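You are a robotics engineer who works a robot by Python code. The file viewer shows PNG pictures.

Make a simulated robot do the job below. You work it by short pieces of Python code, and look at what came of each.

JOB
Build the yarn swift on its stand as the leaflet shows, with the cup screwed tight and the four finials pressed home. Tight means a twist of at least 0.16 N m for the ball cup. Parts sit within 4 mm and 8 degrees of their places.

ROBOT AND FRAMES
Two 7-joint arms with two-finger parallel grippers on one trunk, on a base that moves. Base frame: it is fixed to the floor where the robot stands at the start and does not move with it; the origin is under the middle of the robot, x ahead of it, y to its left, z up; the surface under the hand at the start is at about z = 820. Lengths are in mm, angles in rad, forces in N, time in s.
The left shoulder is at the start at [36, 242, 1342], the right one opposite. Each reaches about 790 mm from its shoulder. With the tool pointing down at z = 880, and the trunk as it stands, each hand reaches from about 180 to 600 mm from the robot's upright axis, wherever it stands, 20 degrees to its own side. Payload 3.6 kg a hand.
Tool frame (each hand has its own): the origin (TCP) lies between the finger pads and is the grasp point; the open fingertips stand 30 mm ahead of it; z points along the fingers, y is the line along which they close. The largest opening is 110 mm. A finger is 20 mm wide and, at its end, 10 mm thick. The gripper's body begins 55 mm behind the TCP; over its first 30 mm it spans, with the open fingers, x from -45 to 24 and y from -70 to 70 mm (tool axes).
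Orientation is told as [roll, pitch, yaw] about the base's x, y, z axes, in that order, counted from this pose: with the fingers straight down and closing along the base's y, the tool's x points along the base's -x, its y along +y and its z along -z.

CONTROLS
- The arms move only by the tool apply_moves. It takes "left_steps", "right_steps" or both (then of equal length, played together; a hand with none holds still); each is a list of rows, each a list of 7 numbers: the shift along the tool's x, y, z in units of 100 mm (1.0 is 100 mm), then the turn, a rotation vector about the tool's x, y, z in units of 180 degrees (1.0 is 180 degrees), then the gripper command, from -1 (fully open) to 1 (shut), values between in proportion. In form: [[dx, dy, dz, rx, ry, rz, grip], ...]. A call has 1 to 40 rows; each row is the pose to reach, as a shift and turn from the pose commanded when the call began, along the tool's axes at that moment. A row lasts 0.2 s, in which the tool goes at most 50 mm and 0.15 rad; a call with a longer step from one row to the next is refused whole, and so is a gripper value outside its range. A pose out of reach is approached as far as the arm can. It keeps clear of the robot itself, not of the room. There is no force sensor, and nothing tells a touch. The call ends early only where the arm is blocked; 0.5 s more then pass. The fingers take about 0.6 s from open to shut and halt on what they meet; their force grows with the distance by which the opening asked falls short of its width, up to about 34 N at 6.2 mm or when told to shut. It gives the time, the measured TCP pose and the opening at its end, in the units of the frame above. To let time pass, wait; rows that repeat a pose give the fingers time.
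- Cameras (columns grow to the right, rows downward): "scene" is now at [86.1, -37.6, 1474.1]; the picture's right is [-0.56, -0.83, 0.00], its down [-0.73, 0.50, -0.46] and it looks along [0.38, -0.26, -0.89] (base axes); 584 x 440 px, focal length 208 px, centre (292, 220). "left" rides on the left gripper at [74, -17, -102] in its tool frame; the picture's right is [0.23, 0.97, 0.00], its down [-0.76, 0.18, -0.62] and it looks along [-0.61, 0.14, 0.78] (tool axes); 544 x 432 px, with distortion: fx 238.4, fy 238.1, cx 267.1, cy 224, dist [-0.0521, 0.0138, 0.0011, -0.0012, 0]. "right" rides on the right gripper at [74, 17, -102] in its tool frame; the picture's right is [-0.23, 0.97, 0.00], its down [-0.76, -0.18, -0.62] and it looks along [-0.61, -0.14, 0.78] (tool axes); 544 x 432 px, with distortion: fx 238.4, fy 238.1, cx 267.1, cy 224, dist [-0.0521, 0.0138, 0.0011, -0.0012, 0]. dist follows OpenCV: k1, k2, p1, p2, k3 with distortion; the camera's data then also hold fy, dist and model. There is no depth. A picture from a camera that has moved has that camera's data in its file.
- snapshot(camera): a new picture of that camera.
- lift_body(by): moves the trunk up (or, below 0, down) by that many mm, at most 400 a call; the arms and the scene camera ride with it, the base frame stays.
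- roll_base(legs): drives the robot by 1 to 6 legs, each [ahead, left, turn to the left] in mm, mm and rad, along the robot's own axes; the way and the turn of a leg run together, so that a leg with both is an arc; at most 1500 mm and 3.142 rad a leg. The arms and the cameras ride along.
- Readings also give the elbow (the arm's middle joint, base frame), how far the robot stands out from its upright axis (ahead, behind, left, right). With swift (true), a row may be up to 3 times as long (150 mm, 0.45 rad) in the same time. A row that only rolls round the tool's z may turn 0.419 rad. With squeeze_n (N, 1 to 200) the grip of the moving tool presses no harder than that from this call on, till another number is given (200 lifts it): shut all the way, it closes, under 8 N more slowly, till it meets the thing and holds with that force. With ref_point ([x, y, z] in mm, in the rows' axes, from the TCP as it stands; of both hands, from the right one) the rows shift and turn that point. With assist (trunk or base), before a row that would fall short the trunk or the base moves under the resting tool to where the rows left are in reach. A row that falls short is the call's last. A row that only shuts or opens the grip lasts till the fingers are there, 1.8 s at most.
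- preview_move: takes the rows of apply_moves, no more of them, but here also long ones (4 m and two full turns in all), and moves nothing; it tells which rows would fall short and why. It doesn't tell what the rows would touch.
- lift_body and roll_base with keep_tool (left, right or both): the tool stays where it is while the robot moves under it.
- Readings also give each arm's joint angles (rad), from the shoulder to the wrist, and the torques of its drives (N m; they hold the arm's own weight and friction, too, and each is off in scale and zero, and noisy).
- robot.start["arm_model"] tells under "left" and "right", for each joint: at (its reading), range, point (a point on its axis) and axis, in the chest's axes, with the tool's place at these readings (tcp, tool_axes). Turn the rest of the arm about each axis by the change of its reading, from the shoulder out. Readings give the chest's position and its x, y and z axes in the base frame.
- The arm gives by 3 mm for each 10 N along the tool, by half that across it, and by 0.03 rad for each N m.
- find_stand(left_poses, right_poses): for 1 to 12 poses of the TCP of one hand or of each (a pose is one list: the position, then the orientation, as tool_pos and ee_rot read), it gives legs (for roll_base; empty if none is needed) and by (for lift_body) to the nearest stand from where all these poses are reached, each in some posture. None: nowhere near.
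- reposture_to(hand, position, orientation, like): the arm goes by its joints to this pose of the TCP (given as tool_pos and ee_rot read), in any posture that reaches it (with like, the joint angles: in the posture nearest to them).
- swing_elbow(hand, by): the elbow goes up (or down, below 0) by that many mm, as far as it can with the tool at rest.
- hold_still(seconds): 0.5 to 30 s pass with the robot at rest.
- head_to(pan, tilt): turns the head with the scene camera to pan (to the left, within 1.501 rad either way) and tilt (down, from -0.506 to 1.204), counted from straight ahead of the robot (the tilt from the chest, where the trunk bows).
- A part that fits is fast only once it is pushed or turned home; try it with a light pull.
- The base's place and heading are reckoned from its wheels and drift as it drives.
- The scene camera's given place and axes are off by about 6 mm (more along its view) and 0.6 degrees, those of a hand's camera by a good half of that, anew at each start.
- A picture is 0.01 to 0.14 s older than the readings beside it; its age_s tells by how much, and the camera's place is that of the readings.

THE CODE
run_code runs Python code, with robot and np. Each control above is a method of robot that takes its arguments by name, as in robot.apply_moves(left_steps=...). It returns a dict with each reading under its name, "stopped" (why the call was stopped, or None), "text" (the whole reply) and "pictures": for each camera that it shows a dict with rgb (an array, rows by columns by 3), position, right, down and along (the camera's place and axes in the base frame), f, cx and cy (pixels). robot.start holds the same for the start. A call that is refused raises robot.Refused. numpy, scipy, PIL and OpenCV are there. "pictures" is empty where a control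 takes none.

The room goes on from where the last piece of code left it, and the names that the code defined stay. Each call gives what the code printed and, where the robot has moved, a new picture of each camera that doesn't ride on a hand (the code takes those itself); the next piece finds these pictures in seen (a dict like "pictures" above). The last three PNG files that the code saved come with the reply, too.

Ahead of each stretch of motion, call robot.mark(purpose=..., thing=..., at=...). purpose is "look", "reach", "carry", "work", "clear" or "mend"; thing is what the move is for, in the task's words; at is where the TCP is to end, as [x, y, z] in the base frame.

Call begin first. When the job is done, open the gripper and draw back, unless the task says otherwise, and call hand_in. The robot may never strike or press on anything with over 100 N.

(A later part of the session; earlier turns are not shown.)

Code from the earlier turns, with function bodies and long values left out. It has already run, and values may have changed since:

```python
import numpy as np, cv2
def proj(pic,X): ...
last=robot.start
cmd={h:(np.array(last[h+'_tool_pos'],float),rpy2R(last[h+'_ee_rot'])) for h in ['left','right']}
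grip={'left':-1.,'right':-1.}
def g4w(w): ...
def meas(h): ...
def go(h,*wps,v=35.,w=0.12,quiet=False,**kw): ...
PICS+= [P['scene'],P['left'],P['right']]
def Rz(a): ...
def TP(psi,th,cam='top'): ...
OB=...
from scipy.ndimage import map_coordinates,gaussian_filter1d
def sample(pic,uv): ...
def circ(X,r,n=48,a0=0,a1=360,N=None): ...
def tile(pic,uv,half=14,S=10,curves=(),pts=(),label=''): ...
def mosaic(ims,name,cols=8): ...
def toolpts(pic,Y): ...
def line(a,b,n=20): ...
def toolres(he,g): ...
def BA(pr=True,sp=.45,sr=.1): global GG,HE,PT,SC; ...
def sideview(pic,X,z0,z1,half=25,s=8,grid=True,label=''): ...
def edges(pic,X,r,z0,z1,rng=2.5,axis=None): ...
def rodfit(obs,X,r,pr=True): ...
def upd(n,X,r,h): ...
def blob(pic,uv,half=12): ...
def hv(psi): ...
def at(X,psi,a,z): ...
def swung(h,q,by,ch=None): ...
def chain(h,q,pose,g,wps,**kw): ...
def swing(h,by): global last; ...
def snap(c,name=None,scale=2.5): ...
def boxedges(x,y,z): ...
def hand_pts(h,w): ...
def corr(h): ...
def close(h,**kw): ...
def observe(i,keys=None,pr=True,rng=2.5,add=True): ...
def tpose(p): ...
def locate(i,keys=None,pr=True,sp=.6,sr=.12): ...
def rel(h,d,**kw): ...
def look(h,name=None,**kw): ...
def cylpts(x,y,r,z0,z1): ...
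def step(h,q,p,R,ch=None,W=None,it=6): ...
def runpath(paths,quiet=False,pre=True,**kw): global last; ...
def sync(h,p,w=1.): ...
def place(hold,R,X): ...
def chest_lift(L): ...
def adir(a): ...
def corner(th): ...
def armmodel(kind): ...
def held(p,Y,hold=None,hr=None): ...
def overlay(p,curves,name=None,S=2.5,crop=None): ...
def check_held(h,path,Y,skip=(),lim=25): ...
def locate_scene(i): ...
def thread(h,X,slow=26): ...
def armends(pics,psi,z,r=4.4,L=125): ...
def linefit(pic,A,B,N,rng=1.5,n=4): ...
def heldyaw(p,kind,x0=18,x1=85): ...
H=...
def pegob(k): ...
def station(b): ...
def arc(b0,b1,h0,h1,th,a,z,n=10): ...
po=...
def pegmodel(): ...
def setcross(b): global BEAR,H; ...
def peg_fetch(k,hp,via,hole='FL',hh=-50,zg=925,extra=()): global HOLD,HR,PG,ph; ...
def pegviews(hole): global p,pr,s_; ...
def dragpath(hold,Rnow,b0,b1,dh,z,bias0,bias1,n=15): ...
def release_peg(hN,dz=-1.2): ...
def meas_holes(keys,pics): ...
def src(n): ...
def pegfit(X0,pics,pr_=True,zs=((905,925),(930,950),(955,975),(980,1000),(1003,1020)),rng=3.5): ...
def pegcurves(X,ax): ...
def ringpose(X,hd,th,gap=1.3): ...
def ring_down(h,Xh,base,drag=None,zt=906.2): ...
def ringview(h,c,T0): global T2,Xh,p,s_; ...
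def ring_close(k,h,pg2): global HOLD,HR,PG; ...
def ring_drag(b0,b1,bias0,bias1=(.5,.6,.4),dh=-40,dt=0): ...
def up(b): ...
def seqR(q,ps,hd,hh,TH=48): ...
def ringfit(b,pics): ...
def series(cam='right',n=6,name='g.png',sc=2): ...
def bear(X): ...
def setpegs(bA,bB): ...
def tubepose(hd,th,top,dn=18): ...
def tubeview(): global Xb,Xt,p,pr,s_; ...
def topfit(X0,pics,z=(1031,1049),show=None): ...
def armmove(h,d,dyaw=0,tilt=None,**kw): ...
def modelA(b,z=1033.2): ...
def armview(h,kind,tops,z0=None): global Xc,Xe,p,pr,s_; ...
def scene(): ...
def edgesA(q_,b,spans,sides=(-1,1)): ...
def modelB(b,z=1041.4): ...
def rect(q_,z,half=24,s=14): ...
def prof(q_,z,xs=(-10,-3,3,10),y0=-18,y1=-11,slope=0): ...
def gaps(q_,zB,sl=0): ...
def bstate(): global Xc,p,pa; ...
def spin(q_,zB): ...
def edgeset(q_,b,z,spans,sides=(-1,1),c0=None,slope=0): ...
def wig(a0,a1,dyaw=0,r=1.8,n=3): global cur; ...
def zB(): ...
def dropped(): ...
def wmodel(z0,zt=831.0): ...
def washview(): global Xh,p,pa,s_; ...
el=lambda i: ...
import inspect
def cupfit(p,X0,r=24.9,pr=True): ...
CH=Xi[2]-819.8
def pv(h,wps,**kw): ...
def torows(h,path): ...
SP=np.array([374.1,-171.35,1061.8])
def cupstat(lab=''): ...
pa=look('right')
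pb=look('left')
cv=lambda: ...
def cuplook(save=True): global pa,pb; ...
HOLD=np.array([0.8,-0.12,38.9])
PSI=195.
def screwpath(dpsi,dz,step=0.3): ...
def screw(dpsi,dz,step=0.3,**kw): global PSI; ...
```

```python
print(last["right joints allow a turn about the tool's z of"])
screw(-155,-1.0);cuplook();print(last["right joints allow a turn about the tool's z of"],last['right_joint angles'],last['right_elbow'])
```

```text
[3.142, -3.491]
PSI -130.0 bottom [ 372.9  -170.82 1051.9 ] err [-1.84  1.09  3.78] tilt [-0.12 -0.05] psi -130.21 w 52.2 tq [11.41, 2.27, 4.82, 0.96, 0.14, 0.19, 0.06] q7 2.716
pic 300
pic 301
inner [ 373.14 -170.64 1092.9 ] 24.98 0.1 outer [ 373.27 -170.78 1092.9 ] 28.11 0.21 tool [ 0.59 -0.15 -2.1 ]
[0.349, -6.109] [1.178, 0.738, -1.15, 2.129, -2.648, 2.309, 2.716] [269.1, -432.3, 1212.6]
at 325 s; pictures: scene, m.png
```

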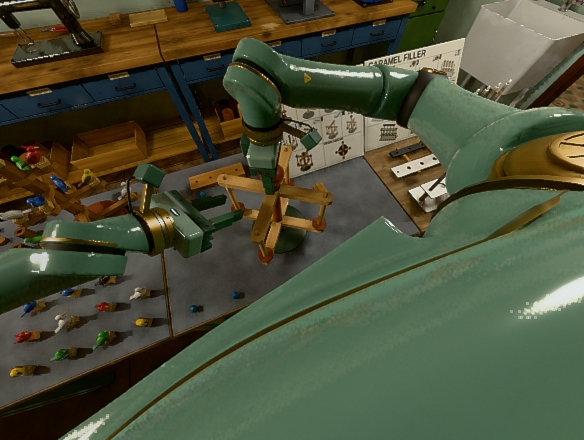

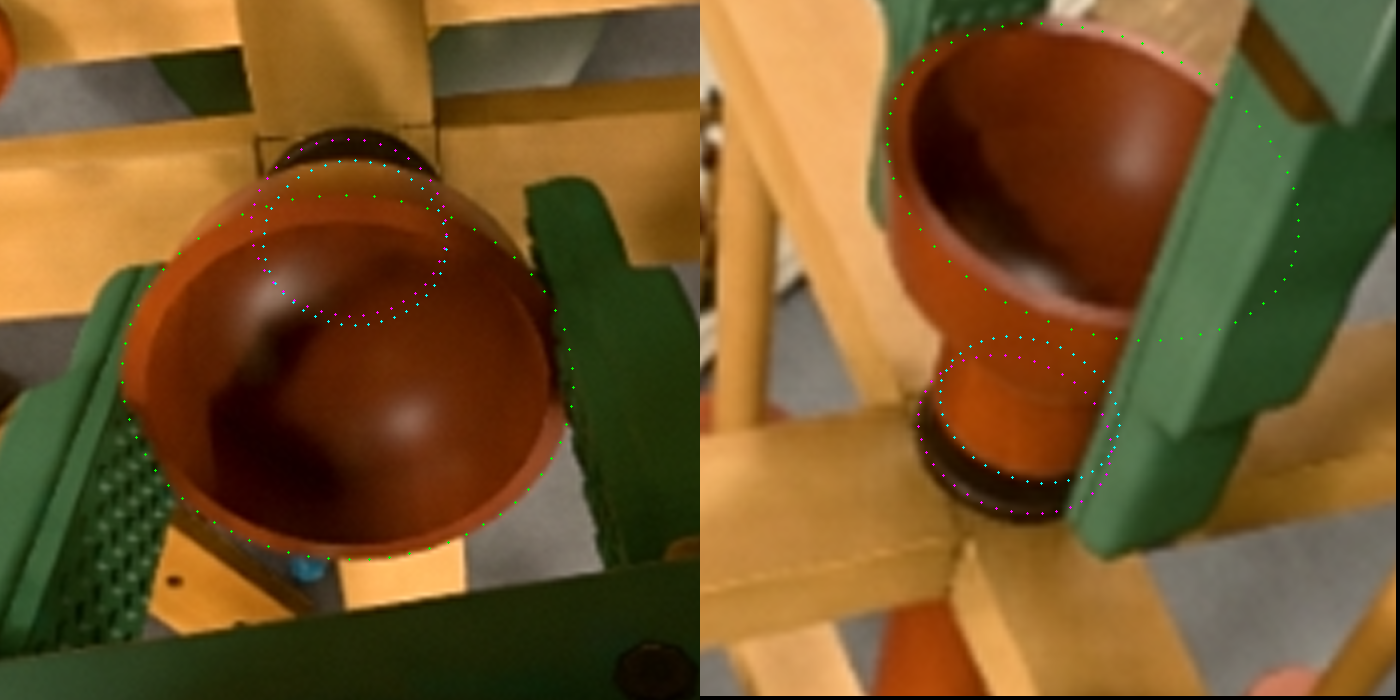

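```python
def regrip(dpsi,dz,sq):
    global PSI
    p0,R0_=cmd['right'];X=p0+R0_@HOLD;g=g4w(66);n=int(np.ceil(np.radians(dpsi)/.41))
    path=[(p0,R0_,g)]
    for i in range(1,n+1):
        R=Rz(dpsi*i/n)@R0_;path.append((X+[0,0,dz*min(1,i/3)]-R@HOLD,R,g))
    runpath({'right':path},quiet=True);PSI+=dpsi;cupstat('open')
    global po;robot.snapshot(camera='right');po=snap('right');cupfit(po,held(po,[0,0,CH]))
regrip(330,2.0,8)
cuplook()
```

```text
open bottom [ 373.06 -171.1  1050.8 ] err [-1.73  0.6   0.68] tilt [-0.05  0.29] psi -159.6 w 66.5 tq [13.1, -1.05, 5.97, -0.96, 0.27, -0.08, 0.04] q7 -2.599
pic 302
inner [ 373.41 -170.53 1091.8 ] 24.93 0.15 outer [ 373.32 -170.58 1091.8 ] 28.0 0.16 tool [ 0.23  0.5  -2.1 ]
pic 303
pic 304
inner [ 373.39 -170.52 1091.8 ] 24.89 0.14 outer [ 373.35 -170.6  1091.8 ] 27.99 0.17 tool [ 0.25  0.51 -2.1 ]
at 329 s; pictures: scene, m.png
```

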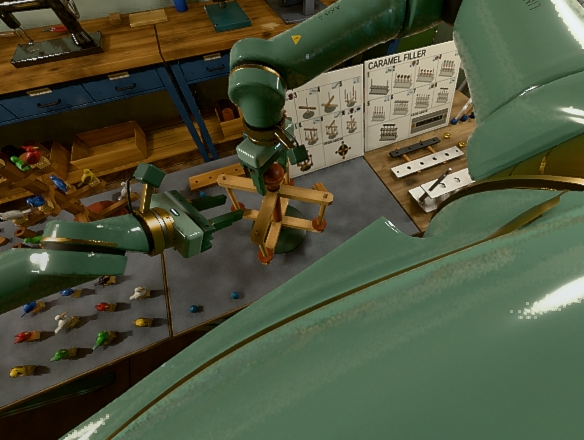

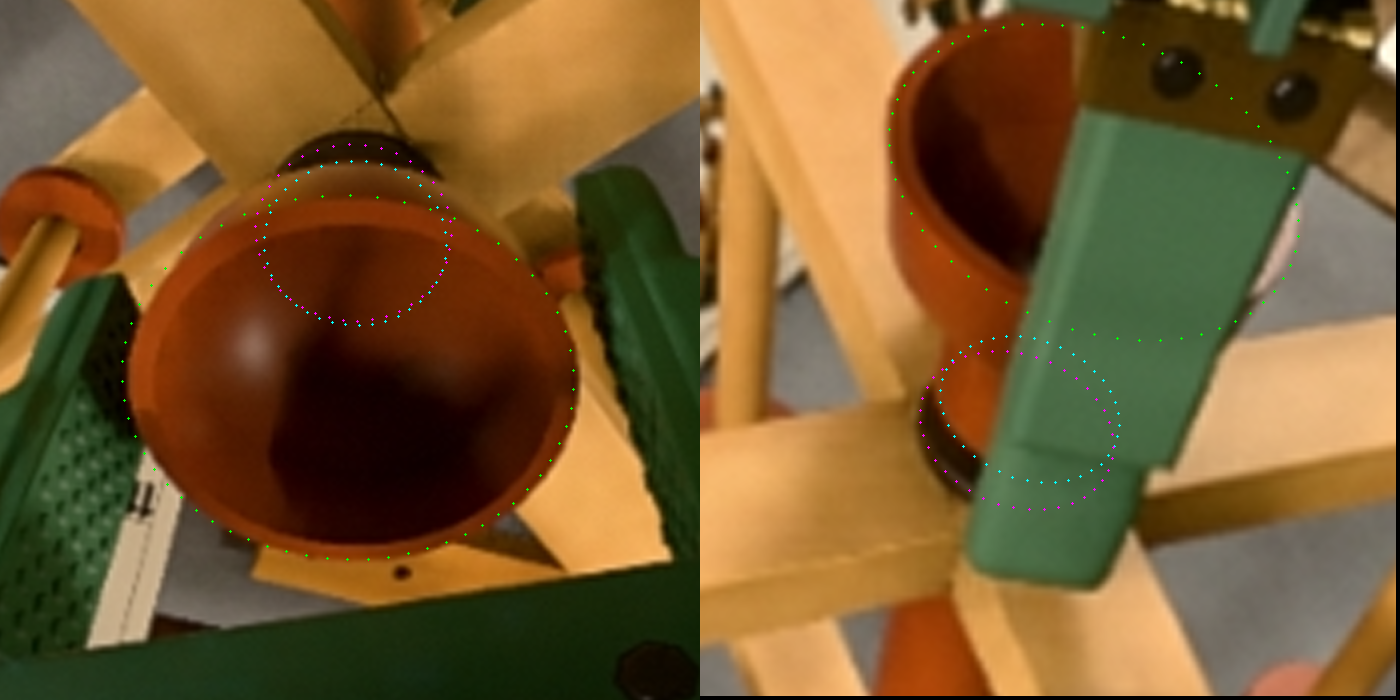

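```python
HOLD=np.array([0.25,0,38.9])
go('right',dict(p=cmd['right'][0]+cmd['right'][1]@[0,.4,0],g=1,gnow=True),dict(n=3),quiet=True,squeeze_n=8);cupstat('closed')
screw(-165,-1.3)
if abs(last['right_joint torques'][6])<.15: screw(-165,-1.1)
cuplook()
```

```text
closed bottom [ 373.3 -170.2 1050.8] err [-1.79  0.82  0.68] tilt [-0.1   0.27] psi -159.95 w 53.7 tq [13.58, -0.84, 5.99, 0.1, 0.61, 0.27, 0.0] q7 -2.592
PSI 35.0 bottom [ 373.74 -171.43 1052.  ] err [-1.25 -0.25  3.18] tilt [-0.24  0.04] psi 34.7 w 52.5 tq [13.62, -0.48, 6.59, -0.58, -0.24, -0.45, 0.05] q7 0.155
PSI -130.0 bottom [ 374.6  -169.11 1049.8 ] err [-0.52  2.02  2.08] tilt [-0.05  0.12] psi -130.15 w 52.5 tq [11.7, 2.76, 5.02, 0.74, 0.26, 0.17, 0.06] q7 2.73
pic 305
pic 306
inner [ 374.52 -169.64 1090.8 ] 25.05 0.16 outer [ 374.53 -169.61 1090.8 ] 28.08 0.22 tool [ 0.66 -0.19 -2.1 ]
at 335 s; pictures: scene, m.png
```

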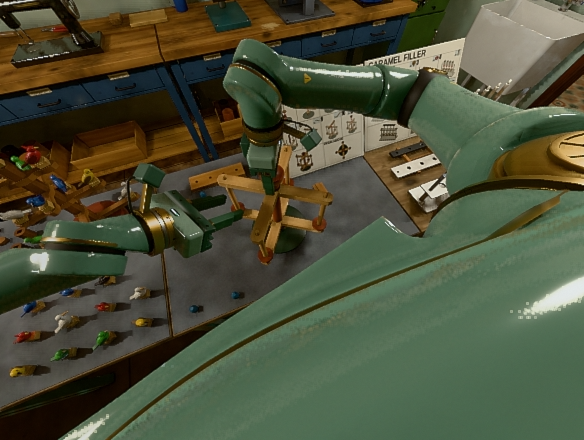

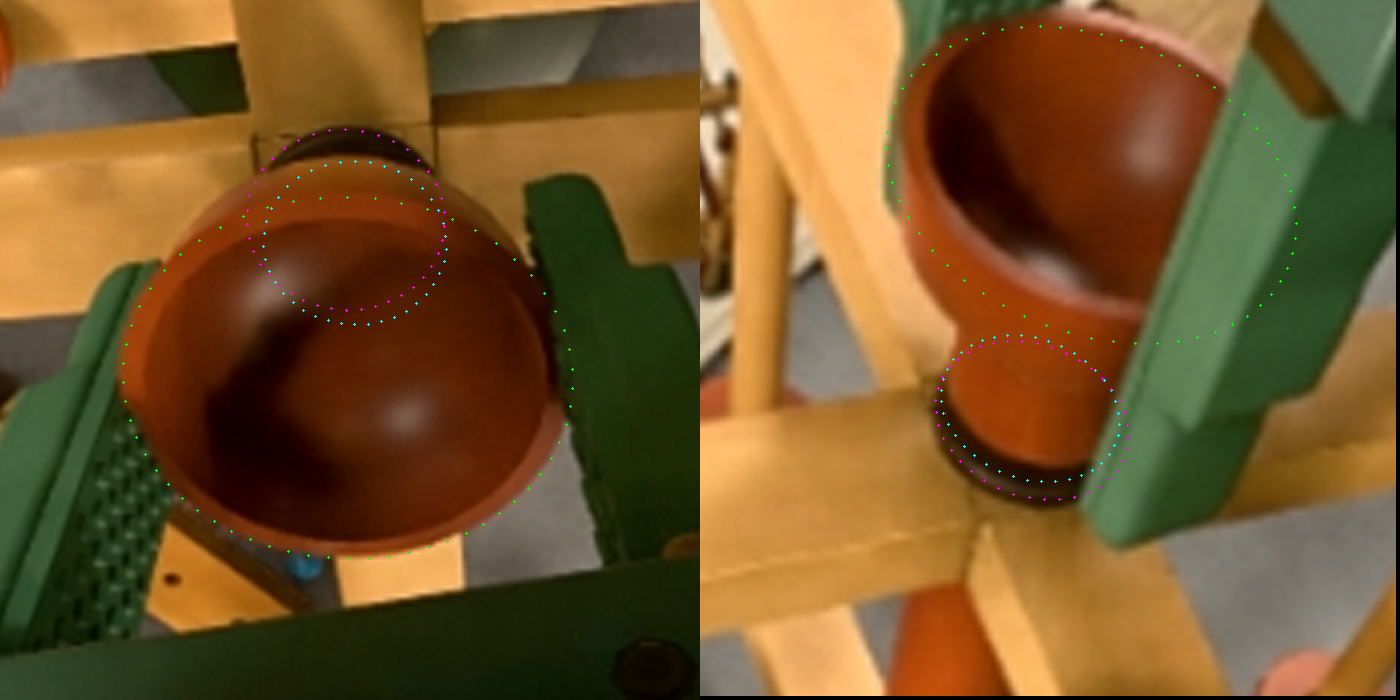

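```python
ref=PICS[301]
def cuph(p,z0=1093,pr=True,show=None):
    # heights of the rim's inner edge on the left arc and of the stem's foot, with the camera of one reference picture
    q=dict(ref);q['rgb']=p['rgb']
    res=[]
    for r_,arc,zc in ((24.9,(-75,-15),z0),(24.9,(25,85),z0),(13.6,(45,95),z0-41)):
        zs=np.linspace(zc-4.5,zc+4.5,91);C,D=circ(np.r_[SP[:2],0],r_,24,*arc)
        Y_=C[:,None]+zs[None,:,None]*np.array([0,0,1.])
        G=gaussian_filter1d(sample(q,proj(q,Y_)),3,axis=1,order=1,mode='nearest');g=np.linalg.norm(G.mean(0),axis=1)
        j=int(np.clip(g.argmax(),1,89));res.append(round(zs[j],2))
    if show is not None:
        show.append(tile(q,proj(q,np.r_[SP[:2],1066]),40,6,[circ(np.r_[SP[:2],res[1]],24.9,40)[0],circ(np.r_[SP[:2],res[2]],13.6,30)[0]]))
    return res
ims=[]
for i in (295,297,299,301,304,306): print(i,cuph(PICS[i],1094 if i>296 else 1097,show=ims))
mosaic(ims,'m.png',3)
```

```text
295 [1093.3, 1093.8, 1051.9]
297 [1093.3, 1093.8, 1050.8]
299 [1093.3, 1093.8, 1050.8]
301 [1093.3, 1093.8, 1050.8]
304 [1093.3, 1093.8, 1050.8]
306 [1093.3, 1093.8, 1050.8]
at 335 s; pictures: m.png
```

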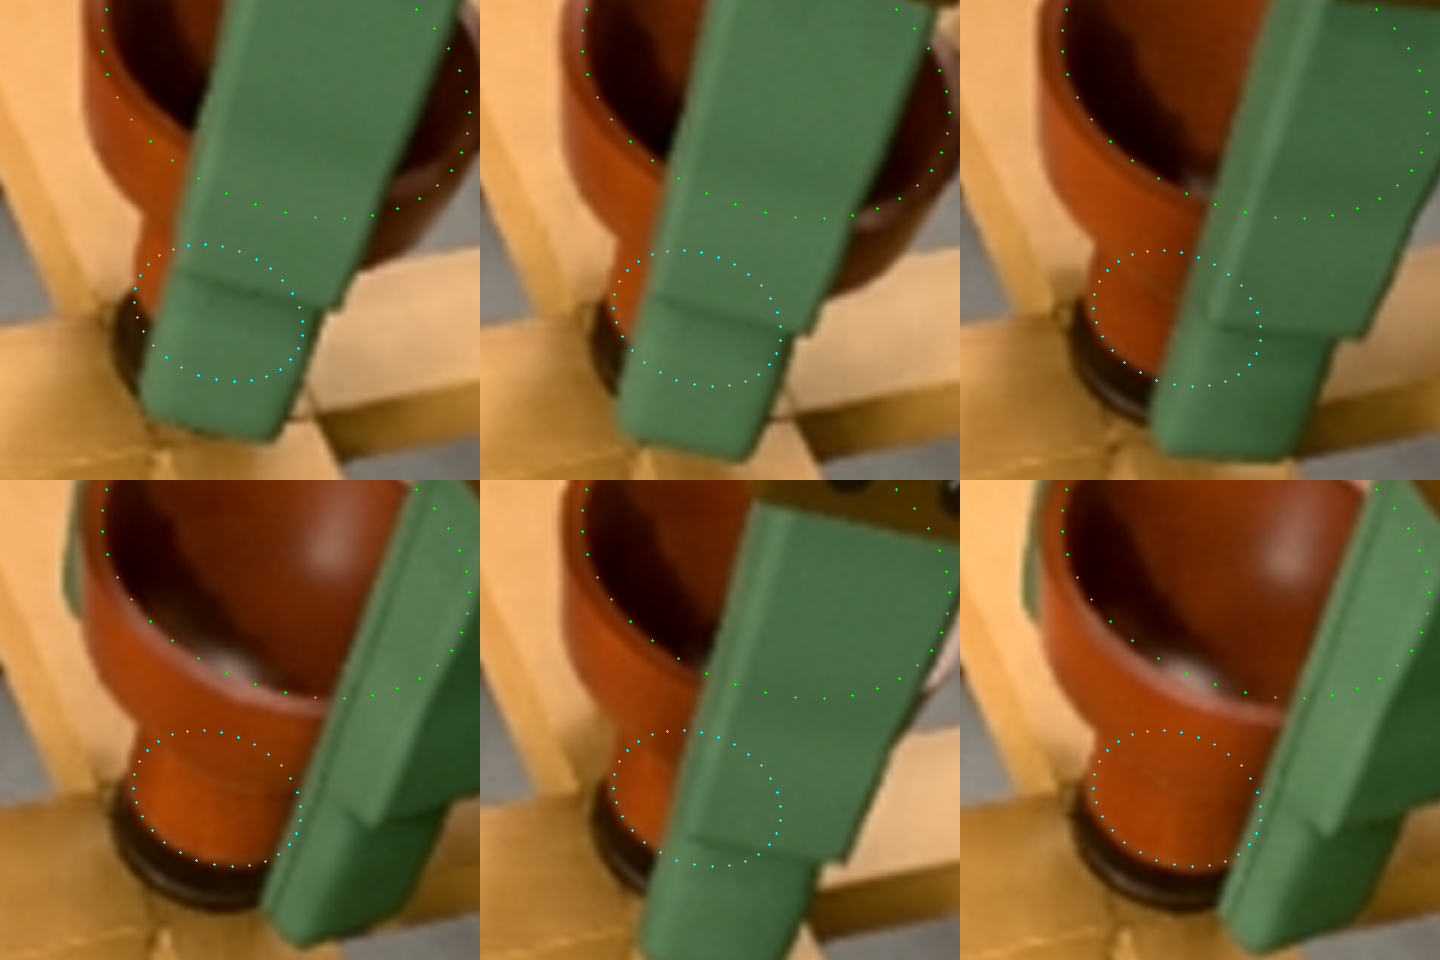

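```python
def cuph(p,z0=1093,show=None):
    res=[]
    q=dict(ref)
    for k in list(q):
        if isinstance(q[k],np.ndarray) and q[k].ndim==3: q.pop(k)
    q['rgb']=p['rgb']
    for r_,arc,zc in ((24.9,(-75,-15),z0),(24.9,(25,75),z0),(13.6,(55,100),z0-43)):
        zs=np.linspace(zc-4.5,zc+4.5,91);C,D=circ(np.r_[SP[:2],0],r_,24,*arc)
        Y_=C[:,None]+zs[None,:,None]*np.array([0,0,1.])
        G=gaussian_filter1d(sample(q,proj(q,Y_)),3,axis=1,order=1,mode='nearest');g=np.linalg.norm(G.mean(0),axis=1)
        j=int(np.clip(g.argmax(),1,89));res.append(round(zs[j],2))
    if show is not None:
        show.append(tile(q,proj(q,np.r_[SP[:2],1066]),40,6,[circ(np.r_[SP[:2],res[1]],24.9,40)[0],circ(np.r_[SP[:2],res[2]],13.6,30)[0]]))
    return res
for i in (295,297,299,301,304,306): print(i,cuph(PICS[i],1094 if i>296 else 1097))
```

```text
295 [1100.6, 1098.6, 1056.5]
297 [1094.2, 1094.5, 1051.6]
299 [1096.7, 1093.9, 1051.0]
301 [1093.3, 1093.8, 1050.9]
304 [1095.7, 1093.7, 1050.5]
306 [1092.3, 1092.6, 1049.7]
at 335 s; pictures: none, as the robot has not moved
```

```python
def avgpic(cam,n=6):
    ps=[robot.snapshot(camera=cam)['pictures'][cam] for _ in range(n)]
    return dict(rgb=np.mean([np.asarray(p['rgb']).astype(float) for p in ps],0))
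A306=avgpic('left');print(cuph(A306))
regrip(330,1.2,8)
cuplook();A2=avgpic('left');print(cuph(pb),cuph(A2),cuph(PICS[304]))
ims=[];cuph(PICS[304],show=ims);cuph(pb,show=ims)
ims+= [tile(PICS[303],(262,175),40,6),tile(pa,(262,175),40,6)]
mosaic(ims,'m.png',4)
```

```text
[1092.3, 1092.6, 1049.7]
open bottom [ 374.76 -170.76 1050.2 ] err [-0.39  0.32  1.28] tilt [-0.01  0.18] psi -159.83 w 65.6 tq [13.24, -1.16, 5.71, -0.8, 0.23, 0.04, 0.03] q7 -2.592
pic 307
inner [ 374.27 -171.48 1091.2 ] 24.86 0.19 outer [ 374.36 -171.56 1091.2 ] 27.93 0.2 tool [ 0.92 -0.38 -2.1 ]
pic 308
pic 309
inner [ 374.24 -171.47 1091.2 ] 24.86 0.16 outer [ 374.34 -171.53 1091.2 ] 27.93 0.17 tool [ 0.94 -0.36 -2.1 ]
[1094.5, 1092.6, 1049.5] [1094.5, 1092.6, 1049.5] [1095.7, 1093.7, 1050.5]
at 339 s; pictures: scene, m.png
```

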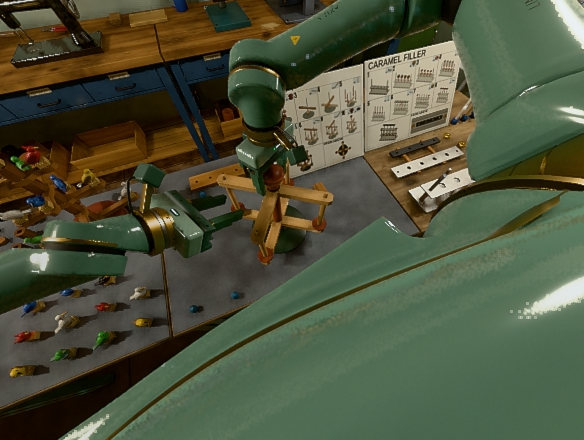

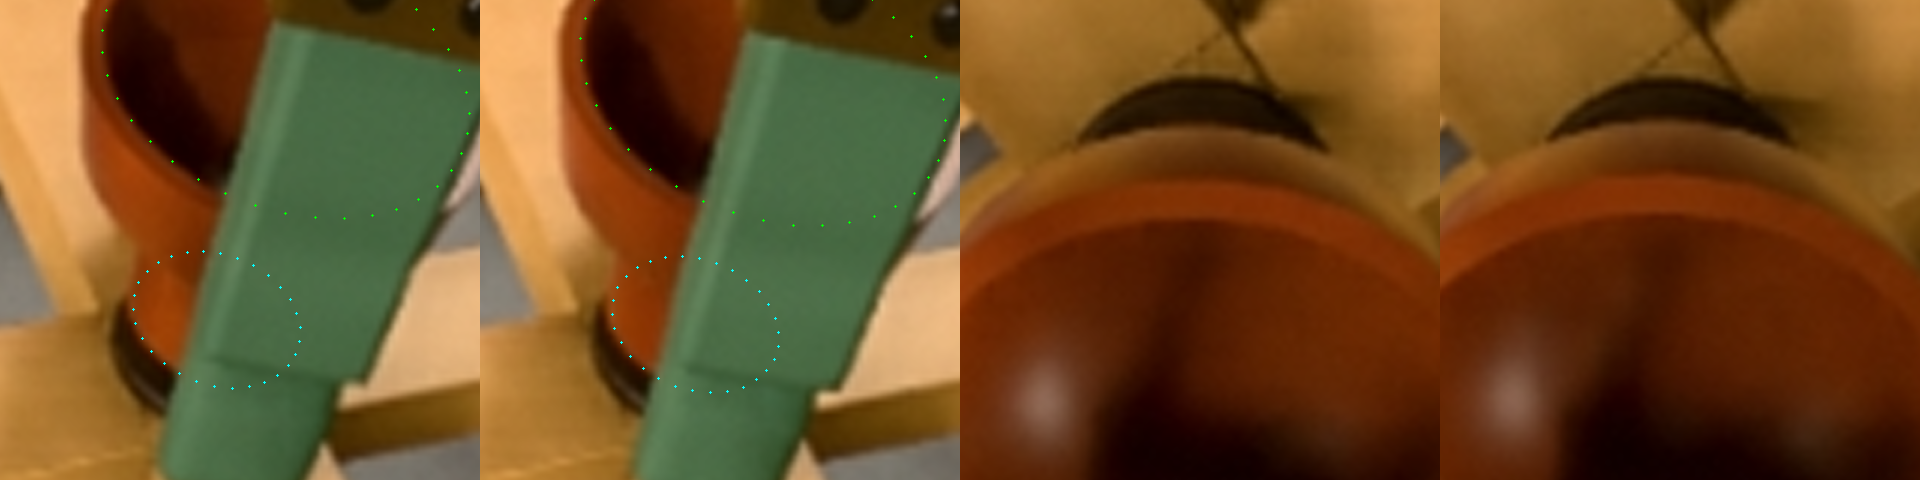

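```python
XP=(cmd['right'][0]+cmd['right'][1]@[.8,-.25,0])[:2];print(XP)
HOLD=np.array([.7,0,38.9])
def stroke(dpsi,dz,sq,step=.38):
    global PSI
    p0,R0_=cmd['right'];z=p0[2];H_=np.array([HOLD[0],HOLD[1],0]);n=int(np.ceil(abs(np.radians(dpsi))/step))
    go('right',dict(g=1,gnow=True),quiet=True,squeeze_n=sq);w0=last['right_grip_width']
    path=[]
    for i in range(1,n+1):
        R=Rz(dpsi*i/n)@R0_;path.append((np.r_[XP,z+dz*i/n]-R@H_,R,1.))
    runpath({'right':path},quiet=True);PSI+=dpsi;cupstat(f'PSI {PSI} w0 {w0}')
stroke(-330,-1.3,8)
cuplook();print(cuph(pb,1092),[robot.snapshot(camera='left').get('right_joint torques') for _ in range(2)])
```

```text
[ 374.72507585 -171.63019111]
PSI -130.0 w0 54.1 bottom [ 374.46 -171.56 1048.8 ] err [-0.18 -0.01  1.18] tilt [-0.13  0.11] psi -130.15 w 52.6 tq [13.67, 1.67, 5.35, 1.07, -0.01, 0.0, 0.07] q7 2.737
pic 310
pic 311
inner [ 374.6  -171.67 1089.8 ] 24.88 0.13 outer [ 374.59 -171.7  1089.8 ] 27.89 0.25 tool [ 0.69 -0.06 -2.1 ]
[1090.9, 1090.9, 1048.0] [None, None]
at 344 s; pictures: scene, m.png
```

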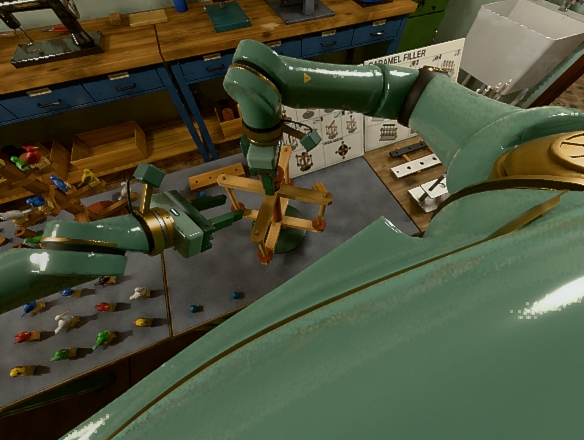

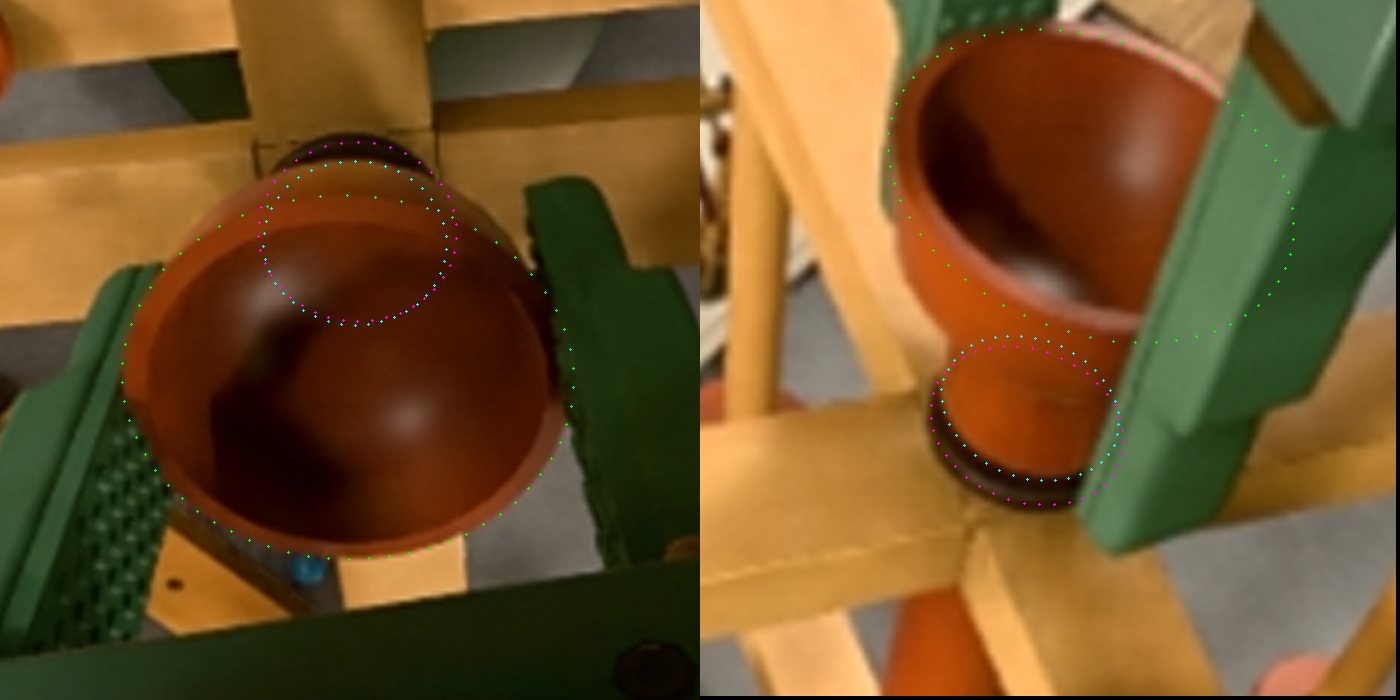

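```python
def windback(dpsi,dz=0):
    global PSI
    p0,R0_=cmd['right'];z=p0[2];H_=np.array([HOLD[0],HOLD[1],0]);g=g4w(65);n=int(np.ceil(np.radians(dpsi)/.41))
    path=[(p0,R0_,g)]
    for i in range(1,n+1):
        R=Rz(dpsi*i/n)@R0_;path.append((np.r_[XP,z+dz*min(1,i/3)]-R@H_,R,g))
    runpath({'right':path},quiet=True);PSI+=dpsi;cupstat('open')
windback(330,-0.2)
cuplook(False);print('free',cuph(pb,1091))
stroke(-330,-1.3,8)
cuplook();print(cuph(pb,1090))
```

```text
open bottom [ 374.25 -170.43 1049.  ] err [-0.48  0.99  1.58] tilt [0.01 0.31] psi -159.72 w 64.6 tq [13.99, -0.98, 5.5, -0.45, 0.16, -0.02, -0.01] q7 -2.59
pic 312
pic 313
inner [ 374.82 -170.44 1090.  ] 25.17 0.21 outer [ 374.79 -170.51 1090.  ] 28.31 0.19 tool [ 0.08 -0.   -2.1 ]
free [1093.7, 1091.4, 1048.2]
PSI -130.0 w0 53.8 bottom [ 373.74 -171.28 1048.3 ] err [-0.98  0.29  2.18] tilt [-0.01  0.08] psi -130.21 w 53.0 tq [11.75, 1.33, 5.21, 1.06, 0.29, -0.03, 0.08] q7 2.744
pic 314
pic 315
inner [ 374.45 -170.79 1089.3 ] 25.06 0.16 outer [ 374.47 -170.9  1089.3 ] 28.1 0.22 tool [-0.17 -0.19 -2.1 ]
[1089.8, 1090.0, 1047.0]
at 353 s; pictures: scene, m.png
```

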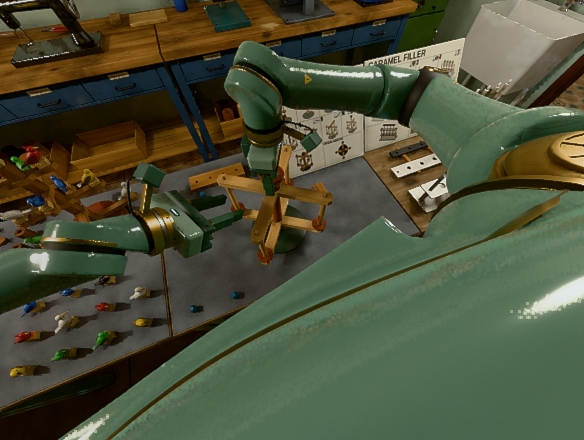

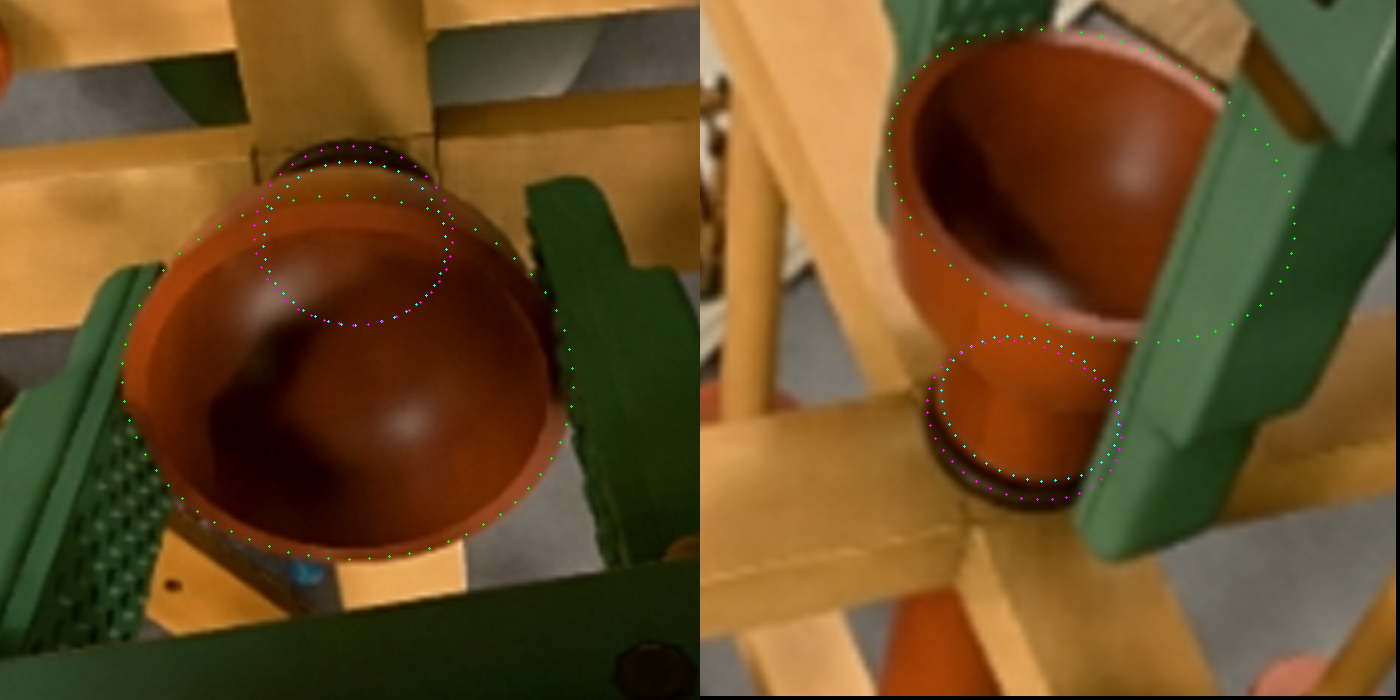

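```python
S4=pb
windback(330,0.3)
cuplook(False);print('free',cuph(pb,1090));F5=pb
def turn(dpsi,dz,step=.38,**kw):
    global PSI
    p0,R0_=cmd['right'];z=p0[2];H_=np.array([HOLD[0],HOLD[1],0]);n=int(np.ceil(abs(np.radians(dpsi))/step));path=[]
    for i in range(1,n+1):
        R=Rz(dpsi*i/n)@R0_;path.append((np.r_[XP,z+dz*i/n]-R@H_,R,1.))
    runpath({'right':path},quiet=True,**kw);PSI+=dpsi;cupstat(f'PSI {PSI}')
HOLD=np.array([.3,0,38.9])
stroke(-110,-.4,8);ims=[]
for k in range(3):
    cuplook(False);print(cuph(pb,1089,show=ims))
    if abs(last['right_joint torques'][6])>.15 or k==2: break
    turn(-110,-.4)
mosaic(ims,'m.png')
```

```text
open bottom [ 373.53 -170.88 1048.6 ] err [-1.18  0.59  2.18] tilt [-0.03  0.23] psi -159.6 w 64.7 tq [13.67, -0.97, 5.92, -0.74, 0.22, 0.04, 0.04] q7 -2.587
pic 316
pic 317
inner [ 374.14 -171.29 1089.6 ] 24.9 0.17 outer [ 374.13 -171.36 1089.6 ] 28.02 0.22 tool [ 0.23 -0.43 -2.1 ]
free [1092.7, 1090.3, 1047.3]
PSI 90.0 w0 54.0 bottom [ 373.94 -171.04 1048.  ] err [-0.83  0.63  1.98] tilt [ 0.06 -0.06] psi 89.87 w 53.2 tq [13.5, 0.67, 6.47, -0.83, 0.0, -0.25, 0.06] q7 -0.74
pic 318
pic 319
inner [ 373.59 -171.92 1089.  ] 24.98 0.11 outer [ 373.63 -171.89 1089.  ] 28.04 0.19 tool [-0.62 -0.31 -2.1 ]
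[1089.5, 1089.6, 1046.6]
PSI -20.0 bottom [ 374.05 -171.06 1047.9 ] err [-0.64  0.43  2.28] tilt [-0.05  0.2 ] psi -19.69 w 52.8 tq [13.4, 1.41, 5.63, 0.41, 0.27, 0.0, 0.06] q7 1.042
pic 320
pic 321
inner [ 373.31 -170.65 1088.9 ] 25.01 0.15 outer [ 373.35 -170.74 1088.9 ] 28.06 0.24 tool [-0.62 -0.26 -2.1 ]
[1086.1, 1088.3, 1046.7]
PSI -130.0 bottom [ 372.89 -171.   1048.  ] err [-1.92  0.6   2.78] tilt [0.12 0.05] psi -129.81 w 53.6 tq [13.11, 1.34, 5.52, 1.24, 0.23, 0.0, 0.2] q7 2.74
pic 322
pic 323
inner [ 374.61 -169.5  1089.  ] 25.23 0.17 outer [ 374.62 -169.65 1089.  ] 28.25 0.21 tool [-2.04 -0.41 -2.09]
[1089.3, 1089.4, 1046.3]
at 363 s; pictures: scene, m.png
```

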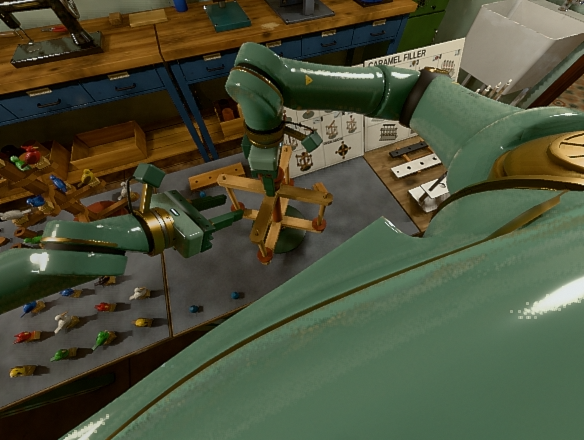

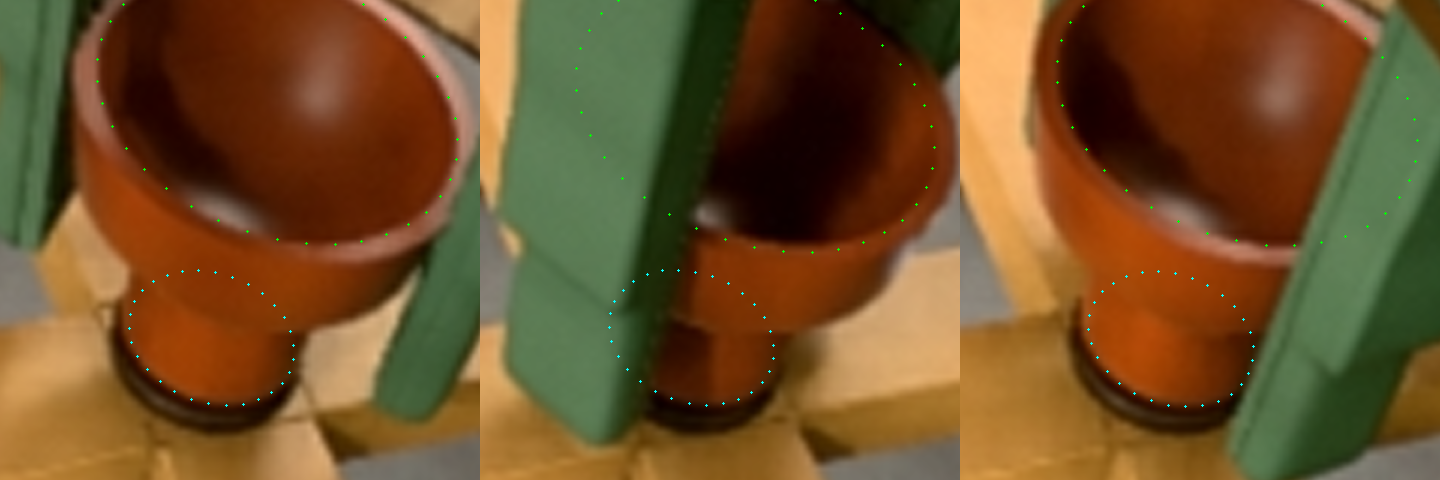

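```python
S5=pb
turn(-6,0,step=.05,squeeze_n=18)
cuplook();print(cuph(pb,1089))
```

```text
PSI -136.0 bottom [ 374.32 -171.38 1047.1 ] err [-0.44  0.22  1.88] tilt [0.04 0.04] psi -134.91 w 54.1 tq [12.8, 2.57, 5.65, 0.43, 0.03, 0.32, 0.45] q7 2.813
pic 324
pic 325
inner [ 375.53 -170.72 1088.1 ] 25.28 0.19 outer [ 375.62 -170.83 1088.1 ] 28.36 0.26 tool [-1.07 -0.39 -2.1 ]
[1089.5, 1089.8, 1046.8]
at 364 s; pictures: scene, m.png
```

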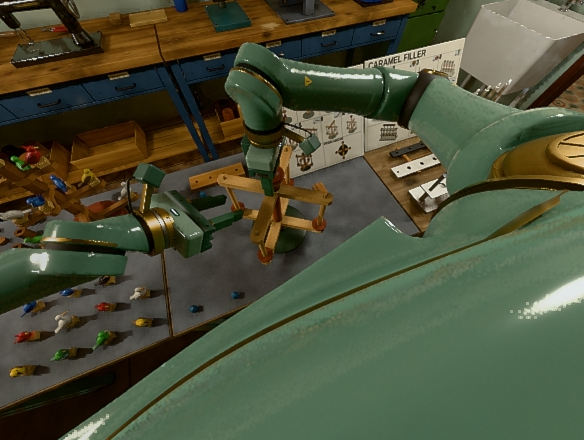

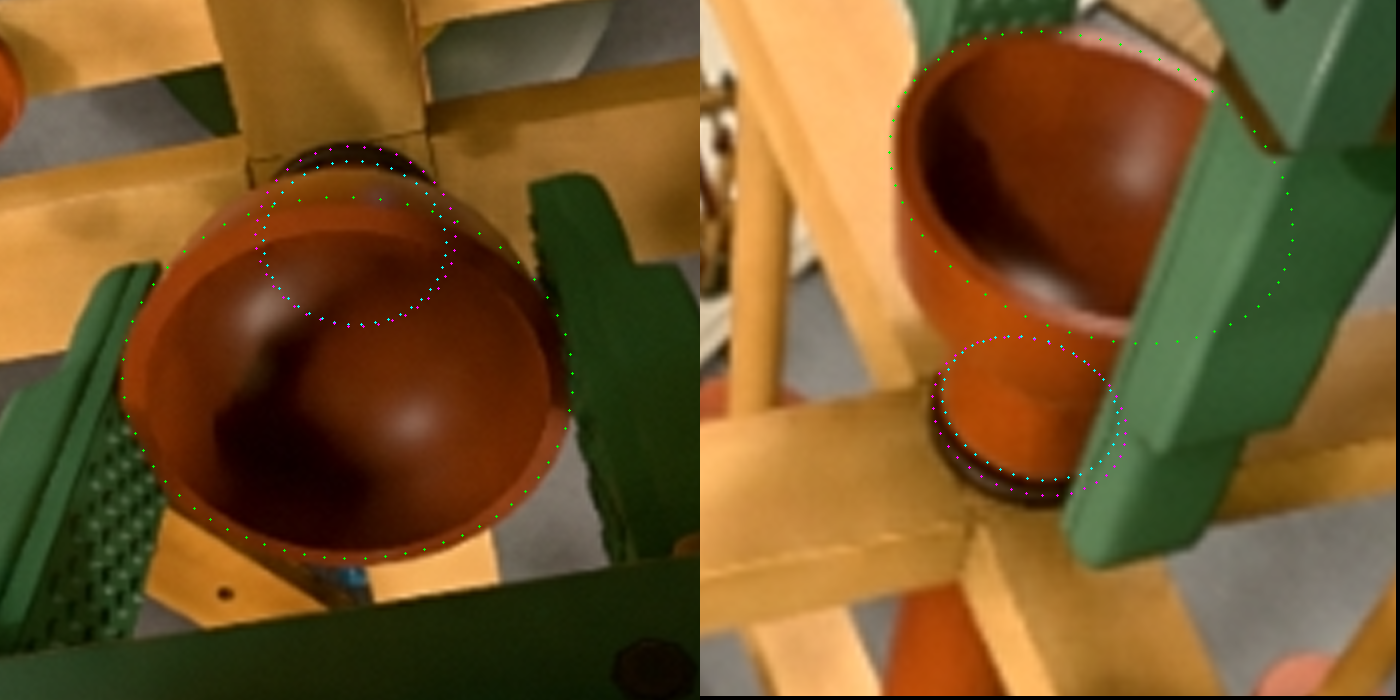

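```python
OB['cupS']=('cyl',SP[0],SP[1],28.5,1046,1090)
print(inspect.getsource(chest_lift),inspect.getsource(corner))
# right retreat as viewer, camera behind
for hd,tl,P in ((-100,-22,(385,-385,1135)),(-95,-25,(380,-390,1135))):
    wps=[dict(w=66,gnow=True),rel('right',(0,0,46)),dict(p=P,R=TP(hd,tl),w=90)]
    q,pose,g=chain('right',None,cmd['right'],grip['right'],wps,skip=('cupS','spindle','UA','UB'))
    R=pose[1];cam=pose[0]+R@[74,17,-102];al=R@[-.61,-.14,.78];dn=R@[-.76,-.18,-.62];ri=R@[-.23,.97,0]
    for k in ('FR','NR','FL','NL'):
        d=np.r_[H[k][:2],1050]-cam;print('   ',k,np.round([267+238*d@ri/(d@al),224+238*d@dn/(d@al)]),round(np.linalg.norm(d)))
    pv('right',wps)
FIN={k:np.array([OB['fin%d'%k][1],OB['fin%d'%k][2],819.8]) for k in (1,2,3,4)}
def gp(X,hd,tl,h=11,d=23):
    R=TP(hd,tl);return dict(p=np.array(X,float)+[0,0,h]-R[:,2]*d,R=R)
def up(w_,dz,**k): return dict(w_,p=w_['p']+[0,0,dz],**k)
q=np.array(last['left_joint angles']);pose=cmd['left'];g=grip['left']
for k,hd,tl,pg,hd2 in ((4,-60,0,'NR',-70),(3,-60,0,'NL',-60),(1,-50,30,'FR',-50)):
    print('fin',k);G=gp(FIN[k],hd,tl);T_=gp(np.r_[H[pg][:2],1043],hd2,tl)
    q,pose,g=chain('left',q,pose,g,[dict(up(G,270),w=36),up(G,50),G],skip=('table','fin%d'%k))
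    q,pose,g=chain('left',q,pose,g4w(18),[up(G,270),up(T_,55),T_,up(T_,55)],skip=('table','fin%d'%k,'UA','UB','P'+pg))
```

```text
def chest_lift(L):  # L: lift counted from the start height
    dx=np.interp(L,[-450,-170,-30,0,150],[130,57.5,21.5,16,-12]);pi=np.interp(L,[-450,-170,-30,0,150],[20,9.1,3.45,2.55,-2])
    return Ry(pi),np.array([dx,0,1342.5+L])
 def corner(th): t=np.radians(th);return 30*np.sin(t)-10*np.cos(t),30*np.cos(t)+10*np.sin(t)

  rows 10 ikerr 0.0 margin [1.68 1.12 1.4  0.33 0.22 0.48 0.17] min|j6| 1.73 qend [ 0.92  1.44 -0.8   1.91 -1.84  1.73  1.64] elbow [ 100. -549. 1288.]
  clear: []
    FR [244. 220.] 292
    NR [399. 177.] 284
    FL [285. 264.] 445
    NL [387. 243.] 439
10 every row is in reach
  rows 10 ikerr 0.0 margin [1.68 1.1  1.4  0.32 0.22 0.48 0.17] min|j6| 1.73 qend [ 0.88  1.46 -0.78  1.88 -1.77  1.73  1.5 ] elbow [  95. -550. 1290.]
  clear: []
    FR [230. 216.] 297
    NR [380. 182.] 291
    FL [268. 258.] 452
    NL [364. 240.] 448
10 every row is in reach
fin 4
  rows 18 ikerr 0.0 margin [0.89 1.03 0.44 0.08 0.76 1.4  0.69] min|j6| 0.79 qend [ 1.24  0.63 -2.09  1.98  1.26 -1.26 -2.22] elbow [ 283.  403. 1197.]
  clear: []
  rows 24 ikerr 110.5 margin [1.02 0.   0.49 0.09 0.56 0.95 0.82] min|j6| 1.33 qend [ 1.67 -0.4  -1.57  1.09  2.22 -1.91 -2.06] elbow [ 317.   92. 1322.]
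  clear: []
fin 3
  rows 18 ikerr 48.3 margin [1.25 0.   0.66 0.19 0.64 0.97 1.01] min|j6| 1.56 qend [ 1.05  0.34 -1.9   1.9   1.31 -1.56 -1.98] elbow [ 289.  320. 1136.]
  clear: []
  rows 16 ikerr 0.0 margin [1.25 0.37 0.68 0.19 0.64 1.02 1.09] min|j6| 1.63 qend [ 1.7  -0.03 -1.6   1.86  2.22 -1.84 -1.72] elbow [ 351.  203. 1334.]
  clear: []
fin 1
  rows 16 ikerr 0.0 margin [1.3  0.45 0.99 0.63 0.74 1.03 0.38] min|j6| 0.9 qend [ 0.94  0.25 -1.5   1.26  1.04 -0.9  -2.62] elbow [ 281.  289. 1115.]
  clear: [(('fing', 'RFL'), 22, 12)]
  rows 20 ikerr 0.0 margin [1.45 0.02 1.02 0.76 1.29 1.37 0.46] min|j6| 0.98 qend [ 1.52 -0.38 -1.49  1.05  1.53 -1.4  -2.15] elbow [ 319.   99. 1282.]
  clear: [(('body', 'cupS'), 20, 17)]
at 364 s; pictures: scene
```

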